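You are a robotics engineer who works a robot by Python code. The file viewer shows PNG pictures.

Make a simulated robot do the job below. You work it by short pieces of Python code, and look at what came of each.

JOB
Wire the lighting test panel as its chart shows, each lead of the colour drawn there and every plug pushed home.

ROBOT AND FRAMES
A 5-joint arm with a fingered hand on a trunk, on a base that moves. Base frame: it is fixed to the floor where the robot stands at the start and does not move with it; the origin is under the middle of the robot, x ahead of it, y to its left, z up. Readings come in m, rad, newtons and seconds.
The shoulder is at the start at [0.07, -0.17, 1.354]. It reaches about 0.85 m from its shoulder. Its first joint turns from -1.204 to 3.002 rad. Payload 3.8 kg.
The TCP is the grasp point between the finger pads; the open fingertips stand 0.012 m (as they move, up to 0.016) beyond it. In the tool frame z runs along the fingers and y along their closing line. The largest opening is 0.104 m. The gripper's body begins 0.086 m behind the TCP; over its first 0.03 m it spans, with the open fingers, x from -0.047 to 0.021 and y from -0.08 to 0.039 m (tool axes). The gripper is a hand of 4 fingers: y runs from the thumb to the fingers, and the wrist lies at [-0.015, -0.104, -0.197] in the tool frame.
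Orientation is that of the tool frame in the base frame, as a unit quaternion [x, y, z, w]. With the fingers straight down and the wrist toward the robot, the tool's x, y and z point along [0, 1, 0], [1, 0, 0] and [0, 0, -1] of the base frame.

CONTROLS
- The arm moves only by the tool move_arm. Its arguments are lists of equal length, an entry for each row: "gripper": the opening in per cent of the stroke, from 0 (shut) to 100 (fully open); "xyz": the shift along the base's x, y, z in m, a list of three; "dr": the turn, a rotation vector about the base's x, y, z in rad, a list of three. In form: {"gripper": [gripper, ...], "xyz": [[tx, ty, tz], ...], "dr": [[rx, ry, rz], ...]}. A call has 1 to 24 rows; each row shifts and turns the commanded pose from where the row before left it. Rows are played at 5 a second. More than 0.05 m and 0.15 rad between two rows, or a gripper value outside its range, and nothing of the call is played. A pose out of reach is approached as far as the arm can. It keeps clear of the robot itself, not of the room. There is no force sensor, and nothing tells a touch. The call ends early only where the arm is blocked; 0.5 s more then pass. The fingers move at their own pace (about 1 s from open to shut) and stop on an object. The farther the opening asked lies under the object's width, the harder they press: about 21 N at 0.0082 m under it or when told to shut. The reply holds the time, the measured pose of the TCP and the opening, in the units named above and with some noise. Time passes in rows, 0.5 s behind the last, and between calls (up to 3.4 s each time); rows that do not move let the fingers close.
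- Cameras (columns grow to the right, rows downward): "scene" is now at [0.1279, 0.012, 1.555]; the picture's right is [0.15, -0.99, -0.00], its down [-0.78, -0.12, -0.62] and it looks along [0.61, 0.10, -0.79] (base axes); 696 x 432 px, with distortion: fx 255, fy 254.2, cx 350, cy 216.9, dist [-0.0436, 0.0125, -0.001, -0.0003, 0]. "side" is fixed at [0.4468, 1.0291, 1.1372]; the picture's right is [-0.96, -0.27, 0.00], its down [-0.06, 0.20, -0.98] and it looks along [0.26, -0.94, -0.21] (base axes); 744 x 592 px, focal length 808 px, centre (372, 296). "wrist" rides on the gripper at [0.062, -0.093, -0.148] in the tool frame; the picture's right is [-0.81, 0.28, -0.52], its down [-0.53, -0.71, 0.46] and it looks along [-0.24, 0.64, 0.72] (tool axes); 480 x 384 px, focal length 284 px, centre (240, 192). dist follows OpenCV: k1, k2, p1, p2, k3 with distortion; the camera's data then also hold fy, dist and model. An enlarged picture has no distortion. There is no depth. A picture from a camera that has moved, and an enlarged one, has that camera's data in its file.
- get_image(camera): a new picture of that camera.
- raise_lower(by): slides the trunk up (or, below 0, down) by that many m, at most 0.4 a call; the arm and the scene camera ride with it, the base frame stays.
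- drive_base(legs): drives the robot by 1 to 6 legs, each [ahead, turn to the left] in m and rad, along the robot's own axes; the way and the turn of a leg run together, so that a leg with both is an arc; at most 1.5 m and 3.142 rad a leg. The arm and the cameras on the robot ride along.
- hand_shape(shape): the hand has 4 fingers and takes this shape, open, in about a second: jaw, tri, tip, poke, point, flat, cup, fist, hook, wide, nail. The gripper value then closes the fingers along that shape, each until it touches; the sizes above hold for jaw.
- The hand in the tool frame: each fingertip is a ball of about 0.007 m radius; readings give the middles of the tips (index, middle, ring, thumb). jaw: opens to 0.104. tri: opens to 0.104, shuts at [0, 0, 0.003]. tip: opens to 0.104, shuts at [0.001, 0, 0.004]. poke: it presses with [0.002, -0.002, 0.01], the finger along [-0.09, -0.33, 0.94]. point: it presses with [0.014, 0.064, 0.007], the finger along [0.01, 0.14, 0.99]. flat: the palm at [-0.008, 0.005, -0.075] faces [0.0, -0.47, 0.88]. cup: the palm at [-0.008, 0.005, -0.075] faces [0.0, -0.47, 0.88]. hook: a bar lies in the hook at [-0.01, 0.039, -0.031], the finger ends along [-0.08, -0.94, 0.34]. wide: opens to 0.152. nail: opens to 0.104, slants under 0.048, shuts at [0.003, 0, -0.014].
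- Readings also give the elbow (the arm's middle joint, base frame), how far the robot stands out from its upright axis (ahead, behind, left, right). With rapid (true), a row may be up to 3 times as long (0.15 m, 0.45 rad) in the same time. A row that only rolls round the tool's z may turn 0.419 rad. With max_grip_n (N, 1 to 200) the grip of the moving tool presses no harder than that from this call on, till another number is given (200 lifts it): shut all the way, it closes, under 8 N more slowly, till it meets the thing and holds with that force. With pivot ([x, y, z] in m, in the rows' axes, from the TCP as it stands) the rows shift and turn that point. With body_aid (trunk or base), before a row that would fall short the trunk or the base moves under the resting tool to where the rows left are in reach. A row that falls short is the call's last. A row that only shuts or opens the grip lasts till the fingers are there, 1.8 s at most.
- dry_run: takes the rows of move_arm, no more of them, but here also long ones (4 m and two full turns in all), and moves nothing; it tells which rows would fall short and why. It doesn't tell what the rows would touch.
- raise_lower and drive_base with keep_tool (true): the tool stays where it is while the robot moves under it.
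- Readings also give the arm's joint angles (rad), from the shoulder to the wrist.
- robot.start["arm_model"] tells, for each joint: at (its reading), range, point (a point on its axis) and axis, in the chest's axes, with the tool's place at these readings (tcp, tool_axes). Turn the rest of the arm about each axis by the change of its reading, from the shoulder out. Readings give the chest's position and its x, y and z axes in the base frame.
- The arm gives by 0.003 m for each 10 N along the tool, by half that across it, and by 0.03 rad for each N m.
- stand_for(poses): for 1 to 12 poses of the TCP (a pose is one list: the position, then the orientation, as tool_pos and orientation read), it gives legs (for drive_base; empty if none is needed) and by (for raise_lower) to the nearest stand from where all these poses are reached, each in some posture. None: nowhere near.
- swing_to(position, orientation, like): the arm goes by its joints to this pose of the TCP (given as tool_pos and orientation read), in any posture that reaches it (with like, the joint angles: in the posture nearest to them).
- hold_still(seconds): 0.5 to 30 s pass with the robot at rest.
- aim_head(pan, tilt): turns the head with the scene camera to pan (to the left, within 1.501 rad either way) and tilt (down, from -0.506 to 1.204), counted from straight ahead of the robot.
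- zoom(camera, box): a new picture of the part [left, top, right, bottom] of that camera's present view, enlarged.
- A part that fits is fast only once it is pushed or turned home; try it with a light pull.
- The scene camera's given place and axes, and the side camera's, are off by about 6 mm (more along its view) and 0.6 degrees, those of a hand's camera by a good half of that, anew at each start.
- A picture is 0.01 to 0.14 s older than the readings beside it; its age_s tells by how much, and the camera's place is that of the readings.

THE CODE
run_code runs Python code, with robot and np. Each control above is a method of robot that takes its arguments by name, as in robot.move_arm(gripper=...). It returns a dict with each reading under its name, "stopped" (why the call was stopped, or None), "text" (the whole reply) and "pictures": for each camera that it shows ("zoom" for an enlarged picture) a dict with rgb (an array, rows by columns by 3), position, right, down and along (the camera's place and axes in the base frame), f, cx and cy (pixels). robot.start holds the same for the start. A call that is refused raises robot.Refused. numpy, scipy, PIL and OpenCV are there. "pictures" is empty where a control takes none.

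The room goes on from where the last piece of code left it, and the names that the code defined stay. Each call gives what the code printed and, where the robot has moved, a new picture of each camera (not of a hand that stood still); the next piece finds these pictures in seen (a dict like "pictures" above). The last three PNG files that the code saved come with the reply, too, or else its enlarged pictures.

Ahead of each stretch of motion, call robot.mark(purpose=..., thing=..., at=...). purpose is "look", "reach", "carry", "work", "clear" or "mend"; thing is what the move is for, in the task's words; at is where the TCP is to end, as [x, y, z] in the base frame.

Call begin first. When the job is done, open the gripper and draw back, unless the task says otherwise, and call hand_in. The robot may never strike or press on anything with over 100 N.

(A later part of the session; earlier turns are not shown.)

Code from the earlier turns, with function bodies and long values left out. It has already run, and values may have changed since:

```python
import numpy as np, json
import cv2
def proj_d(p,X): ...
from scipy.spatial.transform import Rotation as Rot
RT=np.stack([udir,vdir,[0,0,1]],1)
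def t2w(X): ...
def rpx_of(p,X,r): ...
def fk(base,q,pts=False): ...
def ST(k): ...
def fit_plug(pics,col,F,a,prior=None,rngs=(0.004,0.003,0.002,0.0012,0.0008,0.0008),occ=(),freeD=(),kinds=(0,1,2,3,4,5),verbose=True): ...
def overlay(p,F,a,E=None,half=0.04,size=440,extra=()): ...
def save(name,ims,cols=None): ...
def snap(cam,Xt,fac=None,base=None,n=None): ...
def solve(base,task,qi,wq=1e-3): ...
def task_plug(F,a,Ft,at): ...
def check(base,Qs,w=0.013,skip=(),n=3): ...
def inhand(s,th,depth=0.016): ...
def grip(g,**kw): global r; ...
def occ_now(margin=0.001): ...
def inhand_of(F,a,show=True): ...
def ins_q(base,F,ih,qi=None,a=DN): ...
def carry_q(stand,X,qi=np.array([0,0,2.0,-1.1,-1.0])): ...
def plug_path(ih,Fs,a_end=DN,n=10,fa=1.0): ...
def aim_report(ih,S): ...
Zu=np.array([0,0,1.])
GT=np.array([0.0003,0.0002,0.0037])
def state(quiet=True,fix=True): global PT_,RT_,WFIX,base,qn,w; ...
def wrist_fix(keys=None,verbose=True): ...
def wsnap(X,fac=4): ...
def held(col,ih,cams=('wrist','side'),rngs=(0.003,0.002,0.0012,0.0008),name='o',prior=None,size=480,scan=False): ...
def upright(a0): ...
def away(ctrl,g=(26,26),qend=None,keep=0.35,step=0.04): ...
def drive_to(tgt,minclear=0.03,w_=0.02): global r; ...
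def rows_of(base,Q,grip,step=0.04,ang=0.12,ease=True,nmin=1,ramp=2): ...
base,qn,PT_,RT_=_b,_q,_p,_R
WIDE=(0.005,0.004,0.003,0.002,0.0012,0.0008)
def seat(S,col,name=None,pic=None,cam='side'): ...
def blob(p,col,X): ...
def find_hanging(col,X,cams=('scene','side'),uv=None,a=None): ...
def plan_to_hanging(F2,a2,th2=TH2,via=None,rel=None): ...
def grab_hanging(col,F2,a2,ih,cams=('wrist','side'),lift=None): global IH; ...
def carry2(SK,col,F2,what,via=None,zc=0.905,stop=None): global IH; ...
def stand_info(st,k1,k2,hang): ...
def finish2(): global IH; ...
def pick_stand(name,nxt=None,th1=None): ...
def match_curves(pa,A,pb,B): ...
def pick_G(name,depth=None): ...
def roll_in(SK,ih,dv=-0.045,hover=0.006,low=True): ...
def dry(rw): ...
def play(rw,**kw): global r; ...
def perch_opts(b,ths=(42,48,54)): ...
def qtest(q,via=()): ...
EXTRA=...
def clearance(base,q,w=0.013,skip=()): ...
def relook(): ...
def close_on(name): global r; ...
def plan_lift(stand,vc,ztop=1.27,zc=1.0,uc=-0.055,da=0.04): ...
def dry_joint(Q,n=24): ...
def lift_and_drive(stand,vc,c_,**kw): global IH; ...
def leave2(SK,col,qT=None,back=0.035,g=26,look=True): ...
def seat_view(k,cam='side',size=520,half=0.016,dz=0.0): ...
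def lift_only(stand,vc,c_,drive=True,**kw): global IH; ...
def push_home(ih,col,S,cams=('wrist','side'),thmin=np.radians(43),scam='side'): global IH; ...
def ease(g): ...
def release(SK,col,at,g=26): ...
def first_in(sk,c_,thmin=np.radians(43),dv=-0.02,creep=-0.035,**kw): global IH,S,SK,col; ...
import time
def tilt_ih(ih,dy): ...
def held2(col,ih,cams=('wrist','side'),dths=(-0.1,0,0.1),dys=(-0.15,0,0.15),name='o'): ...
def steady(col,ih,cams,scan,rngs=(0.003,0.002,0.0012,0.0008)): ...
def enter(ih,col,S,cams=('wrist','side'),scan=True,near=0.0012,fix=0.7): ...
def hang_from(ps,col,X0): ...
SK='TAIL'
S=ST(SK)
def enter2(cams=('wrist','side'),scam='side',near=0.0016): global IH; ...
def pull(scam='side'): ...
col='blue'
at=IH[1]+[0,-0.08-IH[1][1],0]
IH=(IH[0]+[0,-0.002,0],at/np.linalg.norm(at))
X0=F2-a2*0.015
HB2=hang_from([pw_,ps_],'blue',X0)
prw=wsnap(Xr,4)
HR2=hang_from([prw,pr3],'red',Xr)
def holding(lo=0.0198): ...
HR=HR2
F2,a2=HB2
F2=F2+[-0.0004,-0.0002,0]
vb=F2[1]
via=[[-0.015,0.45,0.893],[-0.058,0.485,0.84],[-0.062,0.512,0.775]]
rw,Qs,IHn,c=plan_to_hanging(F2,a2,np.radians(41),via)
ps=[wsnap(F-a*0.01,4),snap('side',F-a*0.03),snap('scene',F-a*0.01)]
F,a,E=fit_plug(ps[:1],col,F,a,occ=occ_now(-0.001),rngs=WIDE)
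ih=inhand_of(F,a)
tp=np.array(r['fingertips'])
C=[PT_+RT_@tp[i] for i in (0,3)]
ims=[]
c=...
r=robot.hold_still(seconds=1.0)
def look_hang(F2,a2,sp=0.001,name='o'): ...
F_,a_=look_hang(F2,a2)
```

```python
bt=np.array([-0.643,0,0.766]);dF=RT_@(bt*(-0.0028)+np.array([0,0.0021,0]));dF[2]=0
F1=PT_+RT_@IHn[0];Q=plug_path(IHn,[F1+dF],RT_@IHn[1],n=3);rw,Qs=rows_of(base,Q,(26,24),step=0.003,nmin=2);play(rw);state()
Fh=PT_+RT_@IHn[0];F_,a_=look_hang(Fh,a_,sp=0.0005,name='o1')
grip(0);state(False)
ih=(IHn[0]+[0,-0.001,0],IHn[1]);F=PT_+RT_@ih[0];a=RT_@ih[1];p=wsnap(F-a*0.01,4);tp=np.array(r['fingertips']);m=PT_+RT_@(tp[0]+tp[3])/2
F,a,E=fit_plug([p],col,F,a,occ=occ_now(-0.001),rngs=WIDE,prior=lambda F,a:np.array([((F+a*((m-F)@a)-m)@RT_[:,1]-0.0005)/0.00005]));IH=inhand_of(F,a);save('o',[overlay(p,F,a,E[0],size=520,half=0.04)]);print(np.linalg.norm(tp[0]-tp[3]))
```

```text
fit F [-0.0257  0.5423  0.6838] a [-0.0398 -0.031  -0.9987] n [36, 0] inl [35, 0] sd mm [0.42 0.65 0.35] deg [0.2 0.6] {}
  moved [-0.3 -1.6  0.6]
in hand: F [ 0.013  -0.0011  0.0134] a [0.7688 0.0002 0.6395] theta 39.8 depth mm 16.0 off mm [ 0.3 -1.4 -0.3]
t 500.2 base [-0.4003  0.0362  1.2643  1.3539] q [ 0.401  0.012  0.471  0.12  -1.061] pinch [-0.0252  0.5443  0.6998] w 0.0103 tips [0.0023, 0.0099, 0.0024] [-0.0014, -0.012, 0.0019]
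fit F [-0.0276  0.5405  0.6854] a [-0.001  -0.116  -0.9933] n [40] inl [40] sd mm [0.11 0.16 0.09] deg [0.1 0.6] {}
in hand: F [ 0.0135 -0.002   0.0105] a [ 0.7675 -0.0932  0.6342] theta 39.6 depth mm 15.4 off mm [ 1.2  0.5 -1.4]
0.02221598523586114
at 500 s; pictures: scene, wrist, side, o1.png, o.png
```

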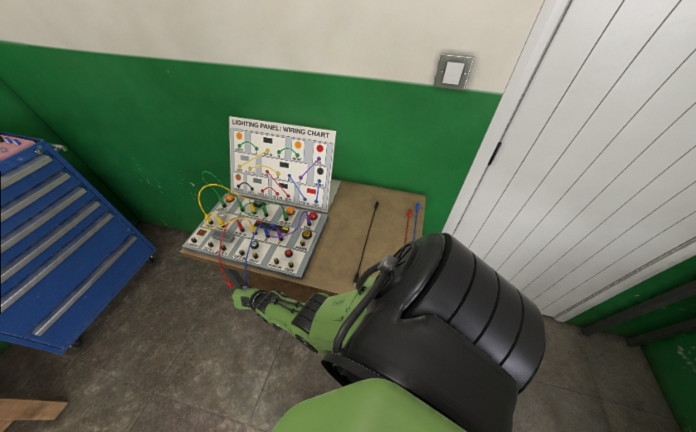

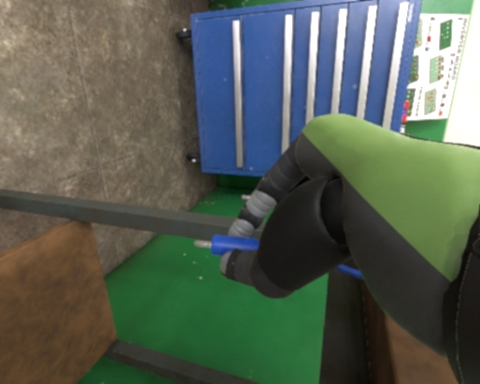

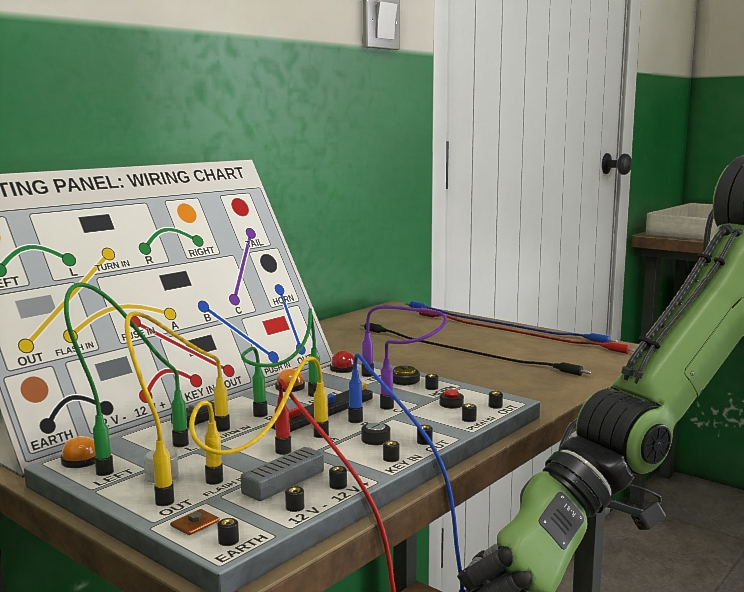

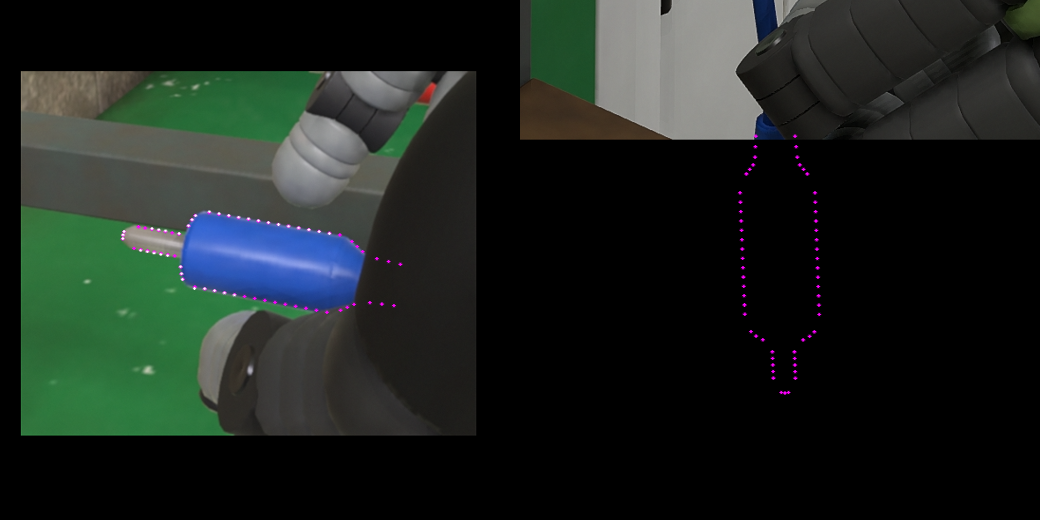

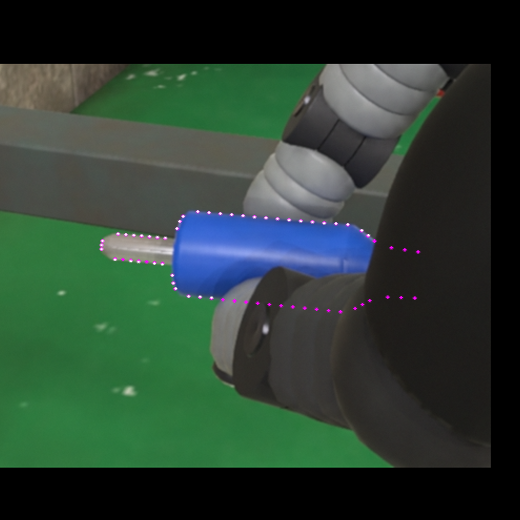

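```python
SK='PUSH';S=ST(SK);carry2(SK,col,F2,'blue lead, second plug to PUSH IN');IH=held(col,IH,rngs=WIDE,name='o2');aim_report(IH,S)
ok=enter2()
```

```text
carry 13 [(0.011, 'table', 'thumb', 4), (0.0246, 'button', 'thumb', 12), (0.0249, 'panel', 'thumb', 5)] b 24
  wrist fix mm [ 0.5  0.7 -0.4] ['PUSH', 'OUTP', 'OUTK', 'KEY'] rms 0.13
t 503.2 base [-0.3999  0.0384  1.2631  1.3532] q [-0.126  0.274  1.774 -0.558 -0.732] pinch [0.0423 0.4483 0.8874] w 0.0101 tips [0.0023, 0.0099, 0.0024] [0.0017, -0.0123, 0.0019]
  n [41, 36] in hand: F [ 0.0141 -0.0013  0.0107] a [ 0.7725 -0.0592  0.6322] theta 39.3 depth mm 14.8 off mm [ 0.7  0.8 -0.8]
tip - socket mm [1.07 3.69 4.84] tilt deg [-0.8  1.8]
  n [39, 39] in hand: F [ 0.0141 -0.0013  0.0107] a [ 0.7722 -0.0595  0.6326] theta 39.3 depth mm 14.8 off mm [ 0.7  0.8 -0.8]
tip - socket mm [1.09 3.68 4.85] tilt deg [-0.8  1.8]
  n [40, 38] in hand: F [ 0.0141 -0.0013  0.0107] a [ 0.7722 -0.0597  0.6326] theta 39.3 depth mm 14.8 off mm [ 0.7  0.8 -0.8]
  n [40, 39] in hand: F [ 0.0141 -0.0013  0.0107] a [ 0.7723 -0.0597  0.6325] theta 39.3 depth mm 14.8 off mm [ 0.7  0.8 -0.8]
tip - socket mm [1.08 3.68 4.83] tilt deg [-0.8  1.7]
  clear [(0.0224, 'button', 'thumb', 1), (0.0314, 'OUTP', 'thumb', 1)]
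  t 503.8 off plan mm [-0.11 -0.78  0.35] mrad [-1.   6.8 -4.9] tips [0.0023, 0.0099, 0.0024] [0.0017, -0.0123, 0.0019]
  n [39, 41] in hand: F [ 0.0141 -0.0012  0.0109] a [ 0.7713 -0.0595  0.6337] theta 39.4 depth mm 14.9 off mm [ 0.6  0.9 -0.7]
  n [40, 38] in hand: F [ 0.0141 -0.0012  0.0109] a [ 0.7714 -0.0594  0.6336] theta 39.4 depth mm 14.8 off mm [ 0.6  0.9 -0.7]
tip - socket mm [-0.15 -0.62  2.81] tilt deg [-0.5  0.5]
  clear [(0.0166, 'button', 'thumb', 3), (0.025, 'OUTP', 'thumb', 3)]
  t 505.1 off plan mm [0.08 0.88 0.62] mrad [ 2.1 -3.9  1.8] tips [0.0023, 0.0099, 0.0024] [0.0017, -0.0123, 0.0019]
  n [36, 40] in hand: F [ 0.014  -0.0015  0.0105] a [ 0.7804 -0.0771  0.6205] theta 38.5 depth mm 14.6 off mm [ 0.6  0.8 -0.7]
tip - socket mm [-0.08  0.23 -3.63] tilt deg [-0.8 -0.6]
entered
  clear [(0.009, 'button', 'thumb', 3), (0.0141, 'OUTP', 'thumb', 3)]
  t 506.4 off plan mm [-0.73  1.06  3.25] mrad [ 3.  -2.4  0.3] tips [0.0014, 0.0111, 0.0036] [0.0005, -0.0106, 0.002]
  n [24, 26] in hand: F [ 0.0128 -0.001   0.0109] a [ 0.7492 -0.0693  0.6587] theta 41.3 depth mm 14.3 off mm [ 1.1 -0.3 -1.3]
tip - socket mm [  0.     0.19 -11.6 ] tilt deg [1.2 1. ]
  clear [(0.0089, 'button', 'thumb', 3), (0.0135, 'OUTP', 'thumb', 3)]
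  t 507.5 off plan mm [-0.17 -0.11  2.76] mrad [ 2.1  1.5 -1. ] tips [0.0014, 0.0111, 0.0036] [0.0005, -0.0106, 0.002]
  spring mm [ 0.4 -4.2 -6. ]
  seat gap mm 0.28 tilt [0.7 0.9] n 26 rim 5
  clear [(0.0129, 'button', 'thumb', 0), (0.0194, 'OUTP', 'thumb', 0)]
  t 508.2 off plan mm [ 0.61 -3.49 -8.31] mrad [-9.8  1.8 -0.4] tips [0.0011, 0.01, 0.0032] [0.0017, -0.0126, 0.003]
  spring mm [-1.4 -0.1  2. ]
  seat gap mm 0.25 tilt [0.7 0.6] n 27 rim 6
home True
at 508 s; pictures: scene, wrist, side, o2.png, o.png, o1.png
```

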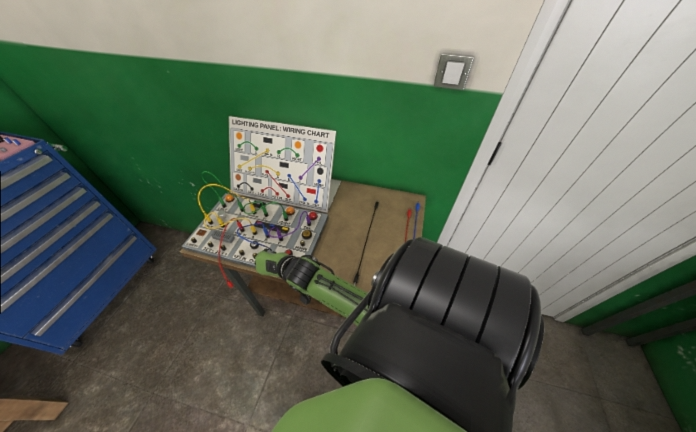

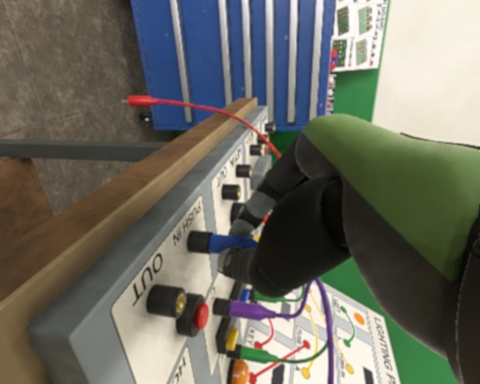

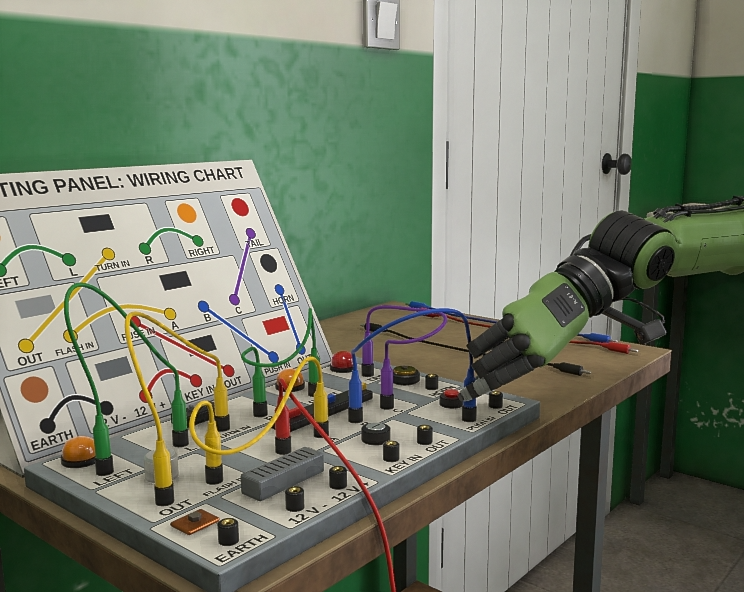

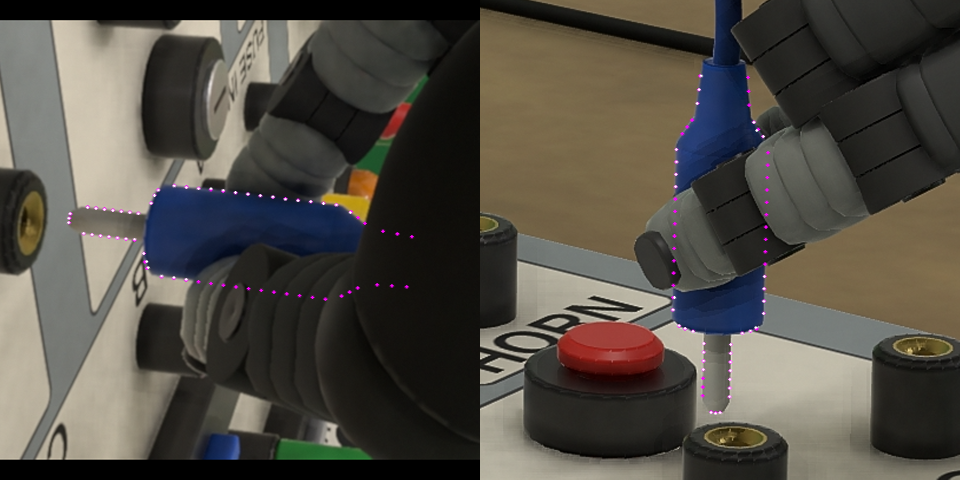

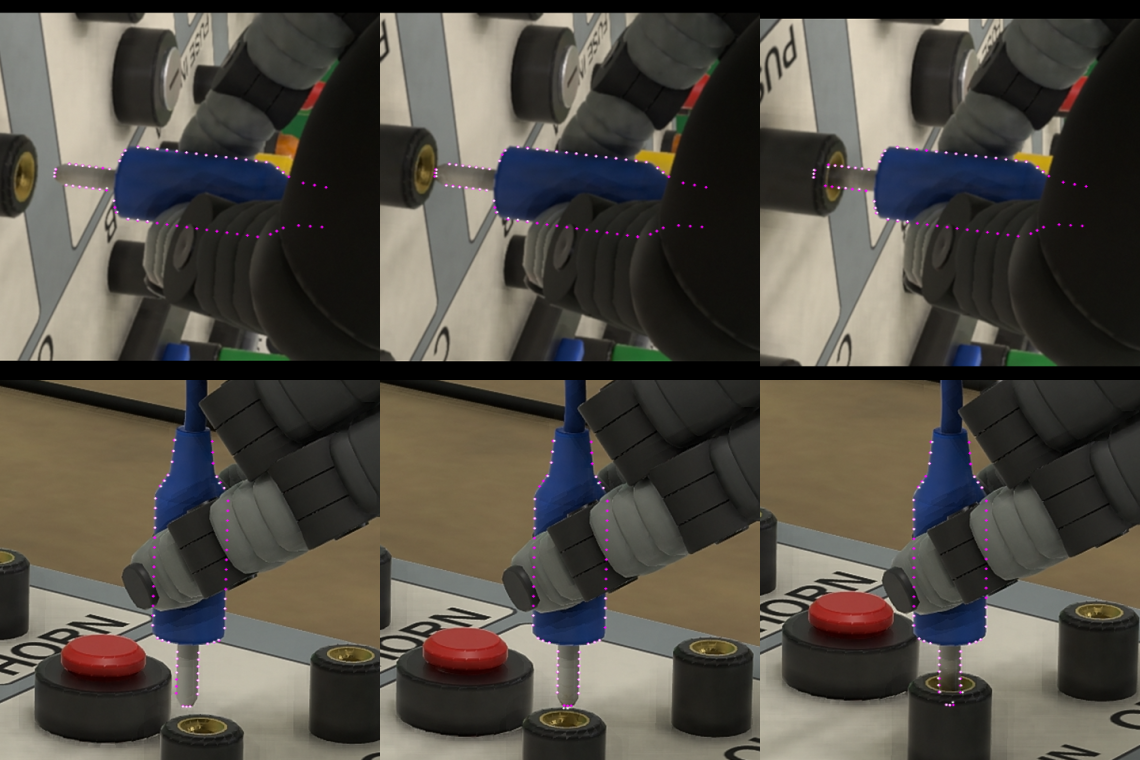

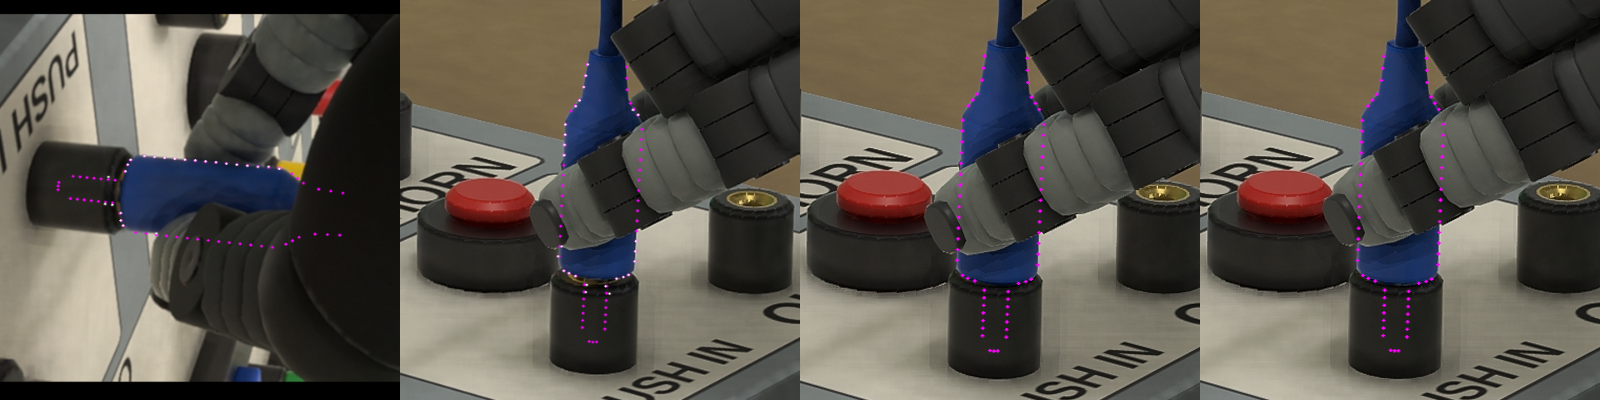

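```python
stK=np.array([-0.40,0.19,np.radians(72),base[3]]);ihn=inhand(1,np.radians(42),0.0165)
qW=ins_q(stK,np.array([-0.062,0.59,0.865]),ihn);pW=fk(base,qW);pW=pW[0]+pW[1]@GT;print(qW.round(2),pW)
EXTRA['rcord']=([[0.125,0.619,0.895],[0.115,0.625,0.915],[0.09,0.63,0.905],[0.0,0.633,0.842],[-0.018,0.634,0.80],[-0.024,0.635,0.75]],0.004)
print(clearance(base,qn,0.025,skip=('PUSH',))[:3])
release('PUSH','blue',pW,g=24);G0=PT_+RT_@GT;bh=np.array([RT_[0,2],RT_[1,2],0]);bh/=np.linalg.norm(bh)
rw,Qs=away([G0-bh*0.028+Zu*0.012,0.5*(G0+pW)+[-0.005,-0.008,0.012],pW],g=(24,26),qend=qW,keep=0.4);play(rw);state();save('o1',[seat(ST('PUSH'),'blue')])
robot.mark(purpose='reach',thing='red lead, second plug',at=t2w(HR[0]+Zu*0.0165).round(3).tolist());drive_to(stK,minclear=0.015,w_=0.027)
X0=HR[0]-HR[1]*0.015;prw=wsnap(X0,4);pr4=snap('scene',X0);HR3=hang_from([prw,pr4],'red',X0);save('o',hang_from.ims);print((HR3[0]-HR[0])*1e3)
```

```text
[-0.21  0.01  1.93 -0.71 -1.06] [-0.065   0.4402  0.8815]
[(0.0086, 'button', 'thumb'), (0.0163, 'OUTP', 'thumb'), (0.021, 'panel', 'thumb')]
4 [(0.0041, 'PUSH', 'thumb', 0), (0.006, 'button', 'thumb', 0), (0.0146, 'OUTP', 'thumb', 0)]
  seat gap mm 0.11 tilt [-0.3 -0.8] n 46 rim 6
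legs [[0.023, 0.361], [0.108, 0.0], [0.023, -0.369]] max base u -0.397 hand u -0.235 -0.065 clear (0.0647, 'panel', 'thumb')
  landed [-0.3991  0.1917  1.2432  1.3532] wanted [-0.4     0.19    1.2566  1.353 ] None
Traceback (most recent call last):
  File "code147", line 8, in <module>
    X0=HR[0]-HR[1]*0.015;prw=wsnap(X0,4);pr4=snap('scene',X0);HR3=hang_from([prw,pr4],'red',X0);save('o',hang_from.ims);print((HR3[0]-HR[0])*1e3)
                                                                  ~~~~~~~~~^^^^^^^^^^^^^^^^^^^^
  File "code134", line 3, in hang_from
    uv=[blob(p,col,X0) for p in ps];X,e=tri([(p,*u) for p,u in zip(ps,uv)]);print('blob',X.round(4),np.round(e,4));best=None
                                             ^^^^^^
TypeError: Value after * must be an iterable, not NoneType
at 515 s; pictures: scene, wrist, side, o1.png
```

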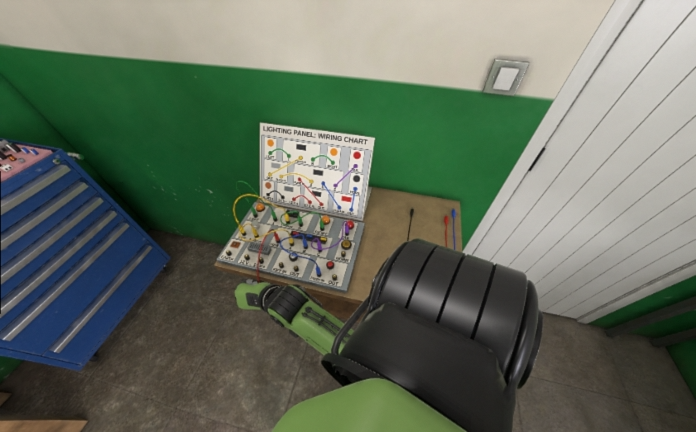

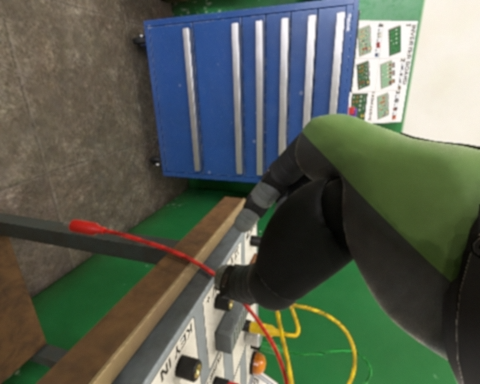

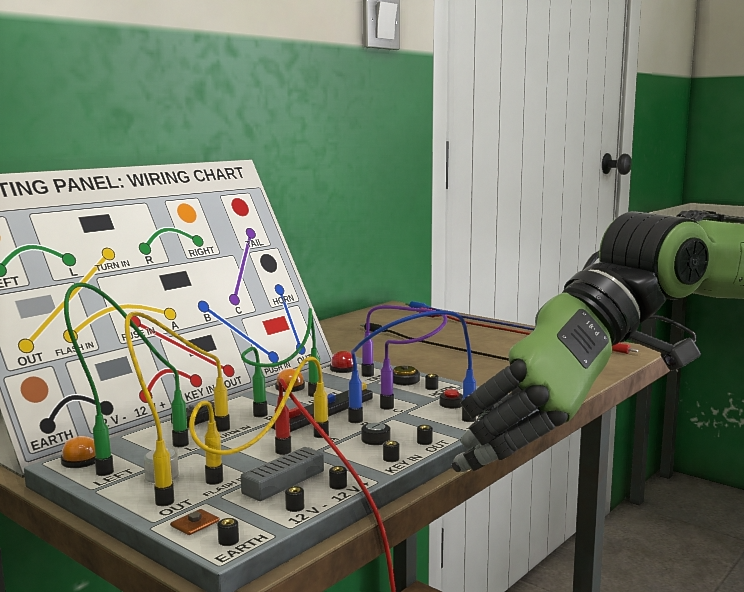

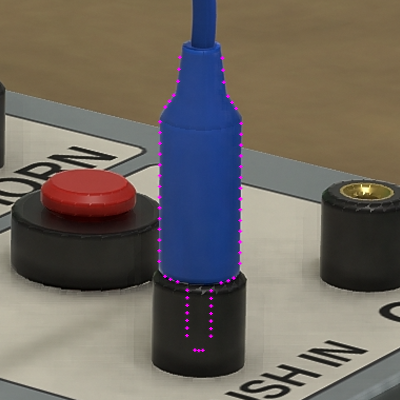

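```python
col='red'
F_,a_,E=fit_plug([prw],col,*HR,rngs=WIDE,prior=lambda F,a:np.concatenate([(F-HR[0])/0.0005,(a-HR[1])/0.015]));print('wrist view vs earlier',((F_-HR[0])*1e3).round(1))
try: print(wrist_fix(verbose=True)[0]*1e3)
except Exception as e: print(e)
F2,a2=F_,a_;G0=PT_+RT_@GT
rw,Qs,IHn,c=plan_to_hanging(F2,a2,np.radians(42),[[-0.064,0.603,0.82],[-0.06,0.612,0.765]]);assert c[0][0]>0.008
play(rw);state(False)
ps=[wsnap(F2-a2*0.01,3),snap('scene',F2-a2*0.01),prw]
F_,a_,E=fit_plug(ps,col,F2,a2,occ=None,rngs=WIDE);print(((F_-F2)*1e3).round(1))
save('o',[overlay(p,F_,a_,e,size=420) for p,e in zip(ps,E)])
```

```text
fit F [-0.025   0.6348  0.686 ] a [-0.0269 -0.027  -0.9993] n [48] inl [46] sd mm [0.24 0.36 0.46] deg [0.1 0.3] {}
wrist view vs earlier [-0.7  0.2 -0.4]
  wrist fix mm [ 1.2 -0.3  0.4] ['KEY', '12+'] rms 0.05
[ 1.1949 -0.2738  0.3822 -0.931  -0.092   0.2369]
grasp q [ 0.13  0.03  0.93 -0.08 -1.02] y [-0.41  0.91 -0.01] [(0.0032, 'rcord', 'ring'), (0.0385, 'table', 'ring')]
6 [(0.0295, 'rcord', 'index', 3), (0.0401, 'table', 'thumb', 1), (0.053, 'panel', 'thumb', 0)]
t 516.4 base [-0.3988  0.1912  1.2435  1.3535] q [-0.003  0.003  1.162 -0.185 -1.054] pinch [-0.0481  0.6146  0.7217] w 0.0342 tips [0.0002, 0.0238, 0.0042] [0.0, -0.0234, 0.0025]
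Traceback (most recent call last):
  File "code148", line 9, in <module>
    F_,a_,E=fit_plug(ps,col,F2,a2,occ=None,rngs=WIDE);print(((F_-F2)*1e3).round(1))
            ~~~~~~~~^^^^^^^^^^^^^^^^^^^^^^^^^^^^^^^^^
  File "code21", line 80, in fit_plug
    E=[edges(p,col,F,a,rng,D,occ,kk) for p in pics];e1,e2=perp(a);fd=freeD if it>=2 else ()
       ~~~~~^^^^^^^^^^^^^^^^^^^^^^^^
  File "code21", line 55, in edges
    for A,B,r in occ: ok&=seg_dist(C,X,A,B)>r
                 ^^^
TypeError: 'NoneType' object is not iterable
at 516 s; pictures: scene, wrist, side, 1699_zoom.png, 1703_zoom.png, 1705_zoom.png
```

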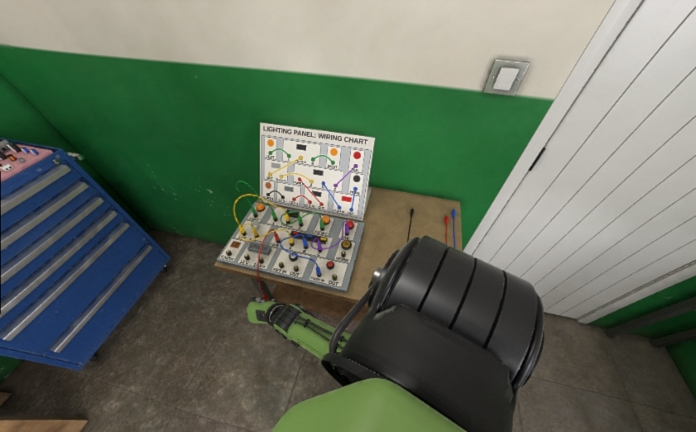

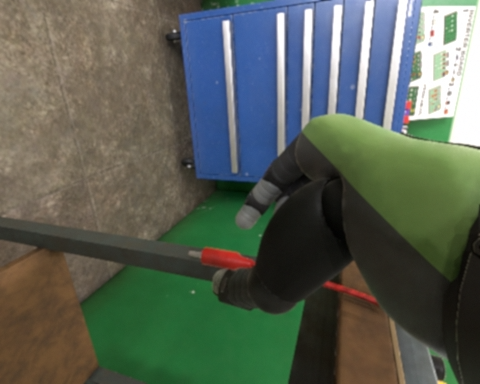

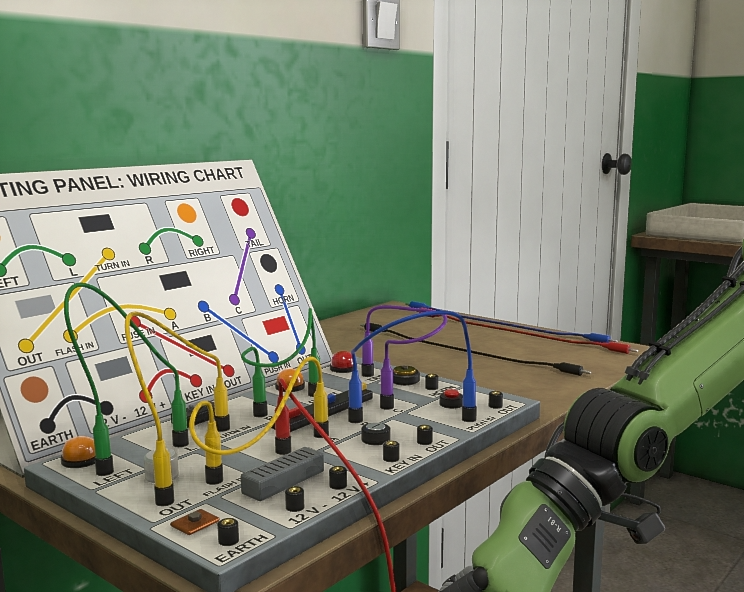

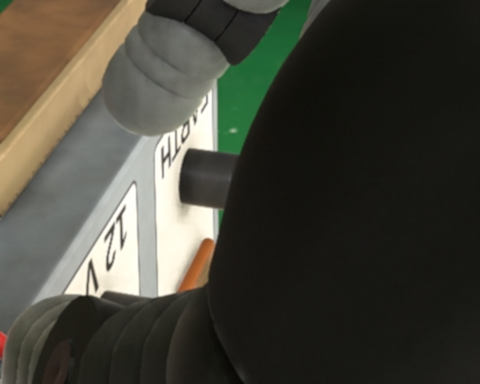

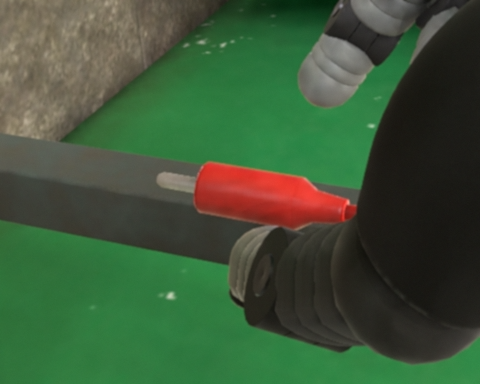

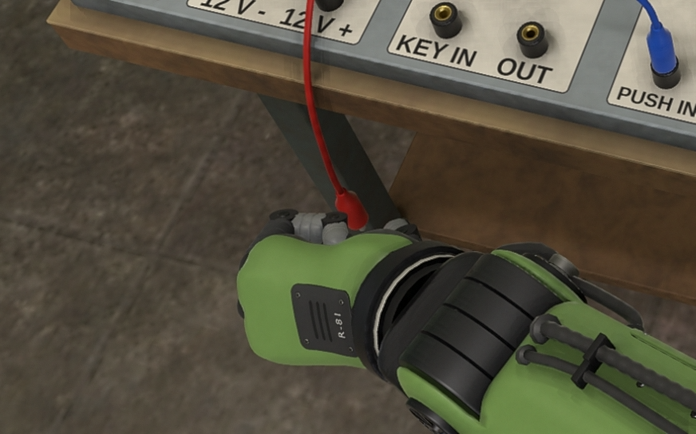

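```python
F_,a_,E=fit_plug(ps,col,F2,a2,rngs=WIDE);print(((F_-F2)*1e3).round(1));ims=[overlay(p,F_,a_,e,size=360) for p,e in zip(ps,E)];save('o2',ims)
def grab2(col,F2,a2,ih):
    global IH
    y=RT_[:,1];F1=PT_+RT_@ih[0];mid=F1+(F2-F1)*0.45+y*((F2-F1)@y)*0.55
    Q=plug_path(ih,[mid,F2],a2,n=8);rw,Qs=rows_of(base,Q,(33,25),step=0.01,nmin=5);c=check(base,Qs,0.026);print(' ',c);assert c[0][0]>0.0005;play(rw);state();print('  err mm',((PT_+RT_@ih[0]-F2)*1e3).round(1))
    p=wsnap(F2-a2*0.01,4);d=F2-np.array(p['position']);d/=np.linalg.norm(d);Fc=0.5*(F2+PT_+RT_@ih[0])
    F,a,E=fit_plug([p],col,F2,a2,occ=occ_now(0.001),rngs=WIDE,verbose=False,prior=lambda F,a:np.concatenate([[(F-Fc)@d/0.00005],(a-a2)/0.02]));ims=[overlay(p,F,a,E[0],size=400)];inhand_of(F,a)
    dF=F-(PT_+RT_@ih[0]);print('  left to go mm',(dF*1e3).round(1));assert np.linalg.norm(dF)<0.006 and len(E[0])>15
    q=solve(base,task_plug(F,RT_@ih[1],*ih),qn);p1,R1=fk(base,q)
    play(dict(gripper=[23,0],xyz=[(RT@(p1-PT_)).tolist(),[0,0,0]],dr=[(RT@Rot.from_matrix(R1@RT_.T).as_rotvec()).tolist(),[0,0,0]]));state()
    F=PT_+RT_@(ih[0]+[0,-0.001,0]);a=RT_@ih[1];p=wsnap(F-a*0.01,4);tp=np.array(r['fingertips']);m=PT_+RT_@(tp[0]+tp[3])/2
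    F,a,E=fit_plug([p],col,F,a,occ=occ_now(-0.001),rngs=WIDE,verbose=False,prior=lambda F,a:np.array([((F+a*((m-F)@a)-m)@RT_[:,1]-0.0005)/0.00005]));IH=inhand_of(F,a);save('o1',ims+[overlay(p,F,a,E[0],size=400)])
    print('  gap',np.linalg.norm(tp[0]-tp[3]).round(4),r['width']);holding(0.0203);return F,a
assert np.linalg.norm(F_-F2)<0.004
EXTRA.pop('rcord');F2,a2=grab2(col,F_,a_,IHn)
```

```text
fit F [-0.0242  0.6344  0.6861] a [-0.0222 -0.0223 -0.9995] n [57, 29, 9] inl [41, 26, 2] sd mm [0.16 0.22 0.18] deg [0.1 0.7] {}
[ 0.8 -0.4  0.1]
  [(0.0382, 'table', 'ring', 6), (0.053, 'panel', 'wrist', 6), (0.078, 'OUTK', 'wrist', 6)]
  err mm [-0.3  1.5  0.8]
in hand: F [ 0.0133 -0.0006  0.015 ] a [ 0.7521 -0.0131  0.6589] theta 41.2 depth mm 17.7 off mm [ 0.1 -0.2 -0.2]
  left to go mm [ 0.1 -0.9 -0.7]
in hand: F [ 0.0136 -0.0013  0.0097] a [ 0.7495 -0.0461  0.6604] theta 41.4 depth mm 14.0 off mm [ 2.8  0.5 -3.2]
  gap 0.0221 0.0082
at 519 s; pictures: scene, wrist, side, o2.png, o1.png
```

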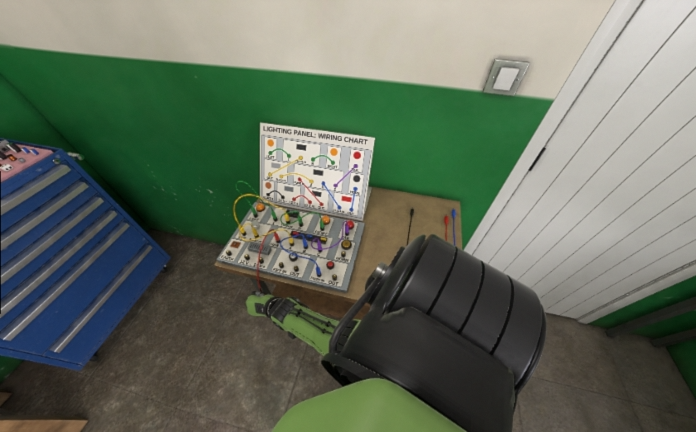

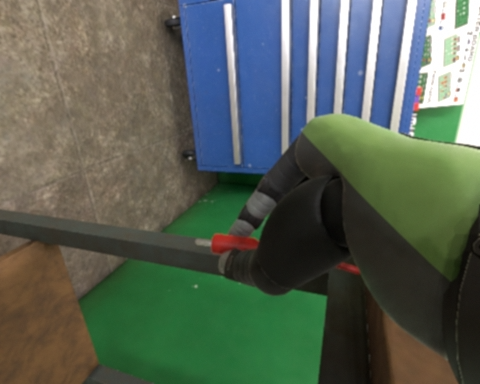

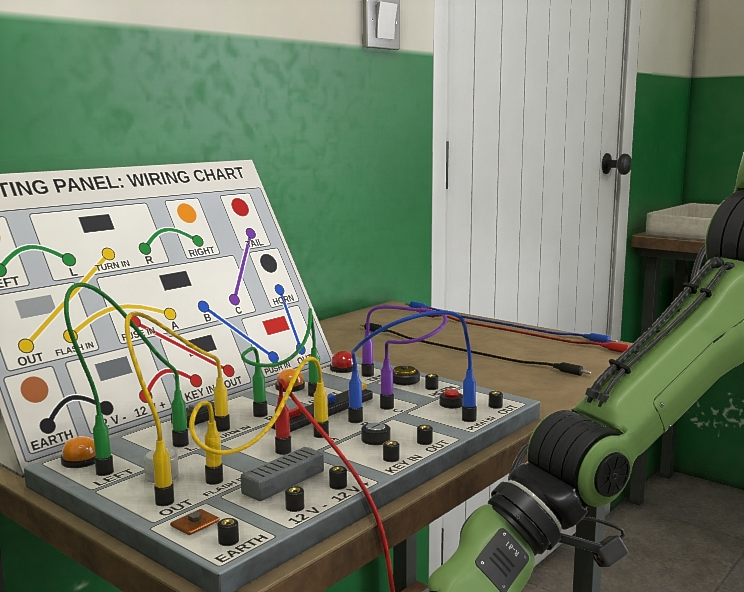

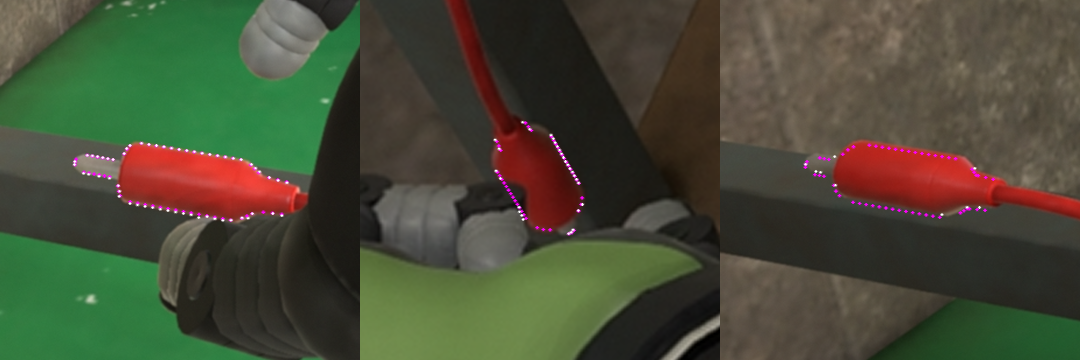

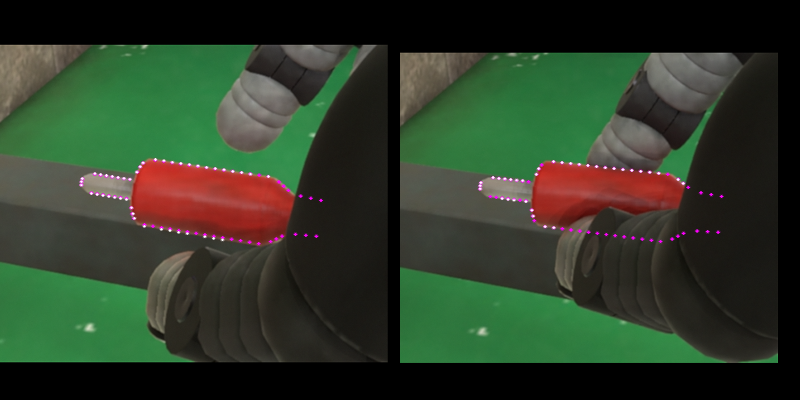

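```python
SK='OUTK';S=ST(SK);IH=(IH[0]+[-0.0007,0,0.001],IH[1]);carry2(SK,col,F2,'red lead, second plug to key OUT');IH=held(col,IH,rngs=WIDE,name='o2');aim_report(IH,S)
ok=enter2()
```

```text
carry 13 [(0.009, 'table', 'thumb', 3), (0.0223, 'PUSH', 'thumb', 12), (0.0233, 'panel', 'thumb', 4)] b 22
  wrist fix mm [1.5 0.7 0. ] ['OUTK', 'KEY', '12+'] rms 0.09
t 522.5 base [-0.3988  0.1927  1.2422  1.3541] q [-0.327  0.387  1.957 -0.601 -0.617] pinch [0.04   0.5229 0.8889] w 0.0069 tips [0.0008, 0.0098, 0.0043] [0.0002, -0.0106, 0.003]
  n [35, 34] in hand: F [ 0.013  -0.0003  0.0114] a [ 0.7418 -0.0671  0.6673] theta 42.0 depth mm 14.4 off mm [ 1.8  1.  -1.9]
tip - socket mm [-0.23  2.84  6.98] tilt deg [ 0.8 -1. ]
  n [36, 36] in hand: F [ 0.0129 -0.0003  0.0113] a [ 0.7414 -0.068   0.6676] theta 42.0 depth mm 14.4 off mm [ 1.8  1.  -1.9]
tip - socket mm [-0.22  2.84  7.  ] tilt deg [ 0.9 -1. ]
  clear [(0.0161, 'PUSH', 'thumb', 3), (0.0236, 'key', 'index', 3)]
  t 523.9 off plan mm [-0.23 -0.26  0.25] mrad [ 4.  -2.5  3.3] tips [0.0008, 0.0098, 0.0043] [0.0006, -0.0112, 0.0018]
  n [37, 31] in hand: F [ 0.0125 -0.0003  0.0114] a [ 0.7425 -0.0829  0.6647] theta 41.8 depth mm 14.3 off mm [ 1.2  1.6 -1.2]
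tip - socket mm [ 0.14 -0.23 -3.97] tilt deg [ 0.6 -1. ]
entered
  clear [(0.0104, 'PUSH', 'thumb', 3), (0.0164, 'panel', 'thumb', 3)]
  t 525.2 off plan mm [-0.43  0.41  3.71] mrad [ 4.6 -1.5  3.5] tips [0.0008, 0.0098, 0.0043] [-0.0008, -0.0101, 0.0018]
  n [25, 22] in hand: F [0.0116 0.0004 0.0118] a [ 0.7331 -0.0798  0.6754] theta 42.7 depth mm 14.3 off mm [ 1.1  1.6 -1. ]
tip - socket mm [  0.28  -0.28 -11.75] tilt deg [0.8 0.7]
  clear [(0.01, 'PUSH', 'thumb', 3), (0.016, 'panel', 'thumb', 3)]
  t 526.3 off plan mm [0.06 0.91 2.47] mrad [ 3.7 -0.6  0.5] tips [0.0006, 0.0111, 0.0039] [-0.0008, -0.0101, 0.0018]
  spring mm [ 1.2 -2.8 -7.3]
  seat gap mm 0.22 tilt [0.8 0.5] n 23 rim 6
  clear [(0.0129, 'PUSH', 'thumb', 0), (0.0214, 'key', 'index', 0)]
  t 527.3 off plan mm [ 1.95 -3.34 -8.9 ] mrad [-11.1   2.1  -2.8] tips [0.0006, 0.01, 0.0042] [0.0027, -0.0103, 0.0025]
  spring mm [-0.4  0.2  1.8]
  seat gap mm 0.36 tilt [0.6 1.8] n 24 rim 6
home True
at 527 s; pictures: scene, wrist, side, o2.png, o.png, o1.png
```

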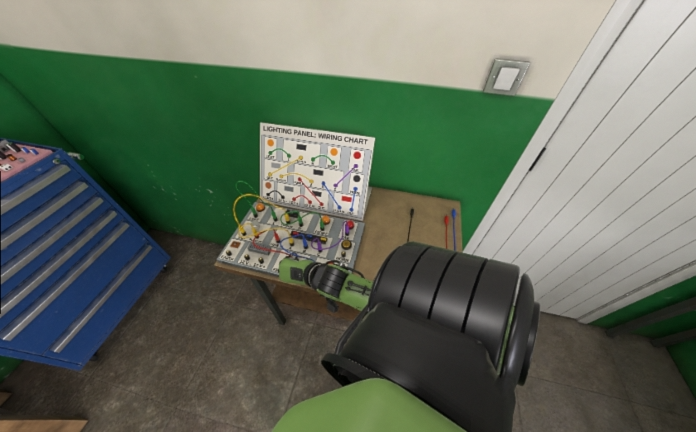

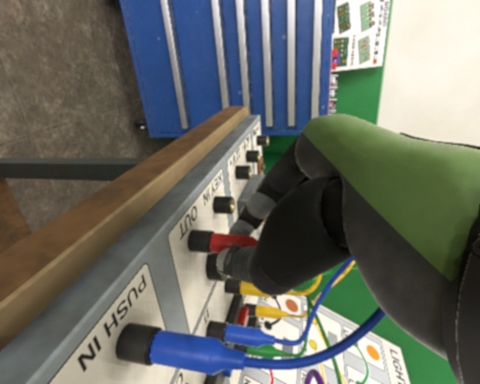

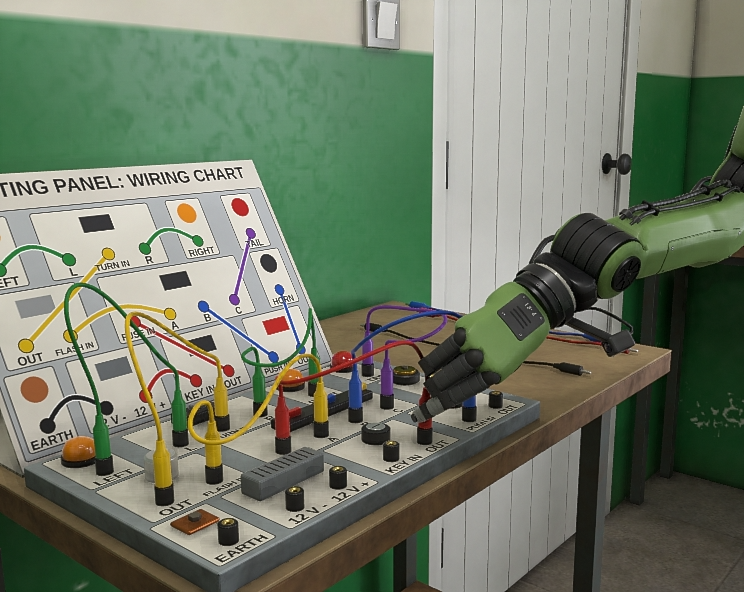

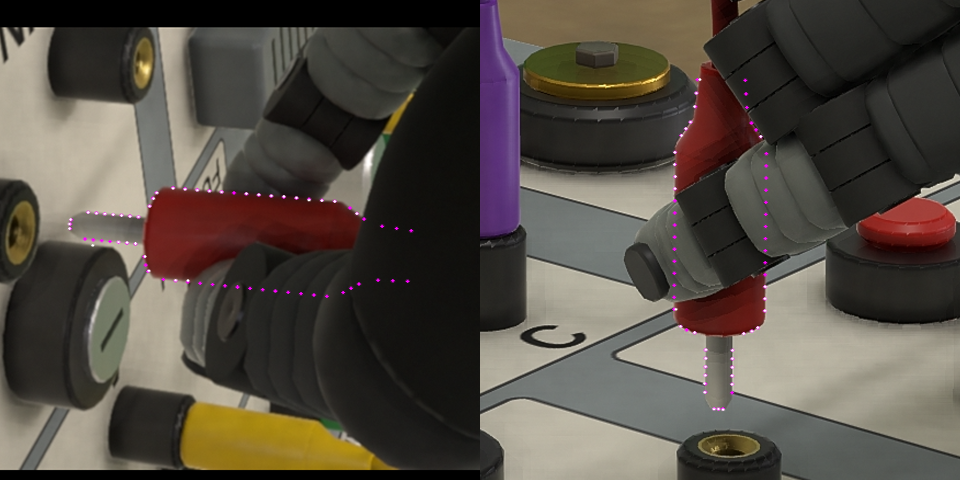

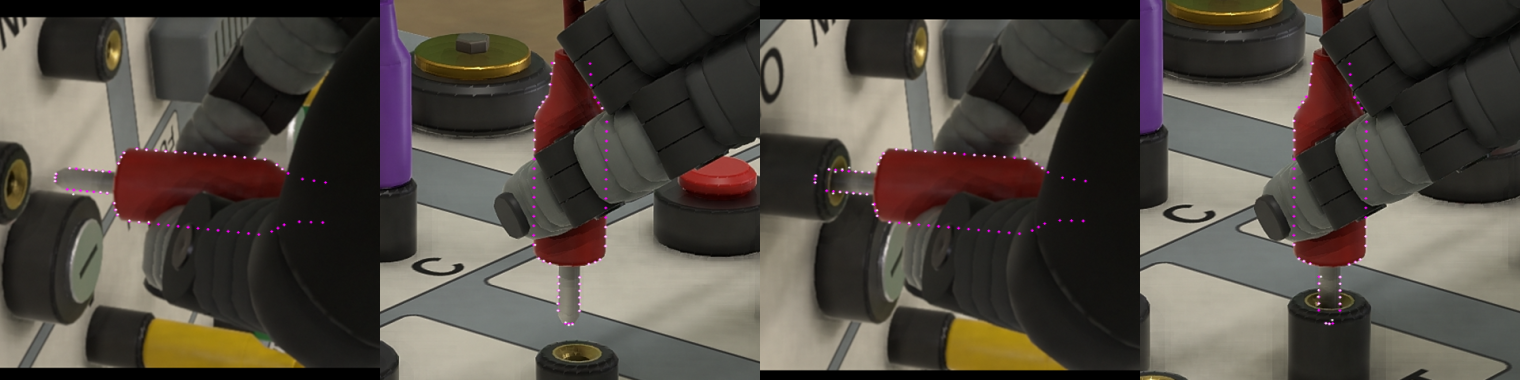

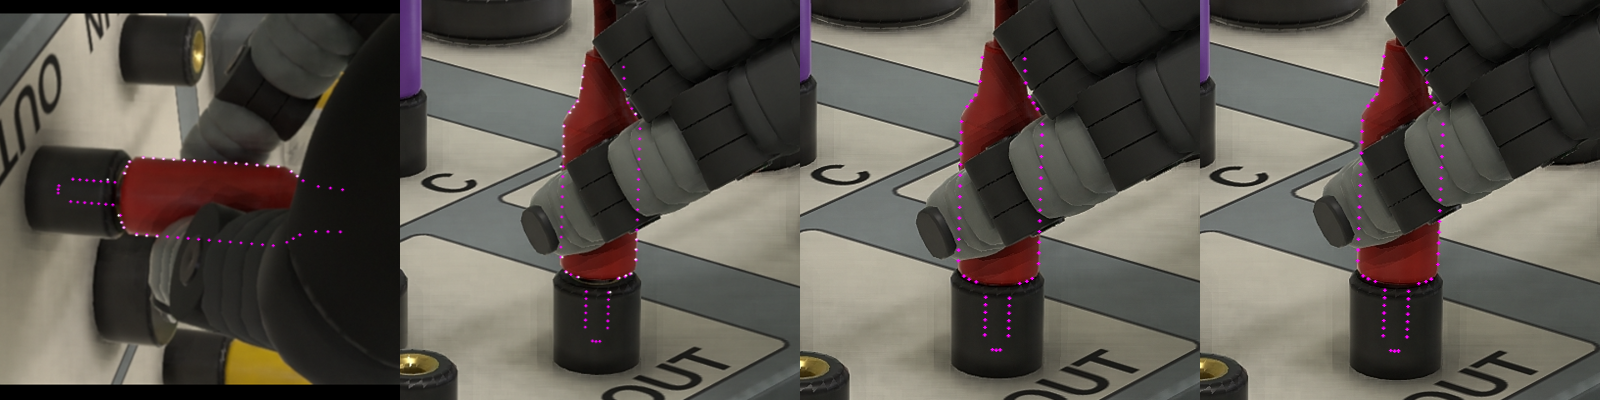

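```python
EXTRA.clear()
EXTRA['barch']=([[0.038,0.444,0.895],[0.038,0.446,0.95],[0.05,0.46,0.985],[0.085,0.49,0.99],[0.12,0.515,0.95],[0.125,0.519,0.895]],0.004)
qT=carry_q(base,np.array([0.09,0.39,1.07]),qi=np.array([-0.3,0.8,2.3,-1.3,0.0]));pT=fk(base,qT);print(qT.round(2),pT[1].round(2));pT=pT[0]+pT[1]@GT
print(clearance(base,qn,0.025,skip=('OUTK',))[:3])
G0=PT_+RT_@GT;bh=np.array([RT_[0,2],RT_[1,2],0]);bh/=np.linalg.norm(bh)
ctrl=lambda G0:[G0-bh*0.028+Zu*0.014,[-0.025,0.50,0.935],[-0.025,0.47,1.0],[0.02,0.425,1.055],pT]
rw,Qs=away(ctrl(G0),g=(24,26),qend=qT,keep=0.3);print(check(base,Qs[2:],0.027,n=4),Qs.max(0).round(2),Qs.min(0).round(2),dry(rw))
```

```text
[-0.09  0.77  2.49 -1.99 -0.02] [[-0.7   0.4   0.59]
 [ 0.15  0.9  -0.42]
 [-0.7  -0.2  -0.69]]
[(0.0092, 'PUSH', 'thumb'), (0.0117, 'barch', 'thumb'), (0.0207, 'key', 'index')]
16 [(0.009, 'PUSH', 'thumb', 0), (0.0114, 'barch', 'thumb', 0), (0.0123, 'OUTK', 'index', 0)]
[(0.0244, 'PUSH', 'thumb', 0), (0.027, 'barch', 'thumb', 0), (0.0387, 'OUTK', 'index', 0), (0.0416, 'panel', 'thumb', 0)] [-0.02  0.77  2.54 -0.49 -0.02] [-0.39  0.22  1.89 -1.99 -0.63] would fall short: row 11, 12 (row 11: joint 3 at its end (1 is at the shoulder); short by 0.01 m and 0.035 rad; another posture of the arm reaches the last pose; with body_aid the robot looks for a place from which the rows are in reach)
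fingertips at the last pose, as now bent (base frame): [[0.59, 0.191, 1.069], [0.563, 0.219, 1.121], [0.569, 0.214, 1.137], [0.573, 0.179, 1.073]]
at 527 s; pictures: scene, wrist, side
```

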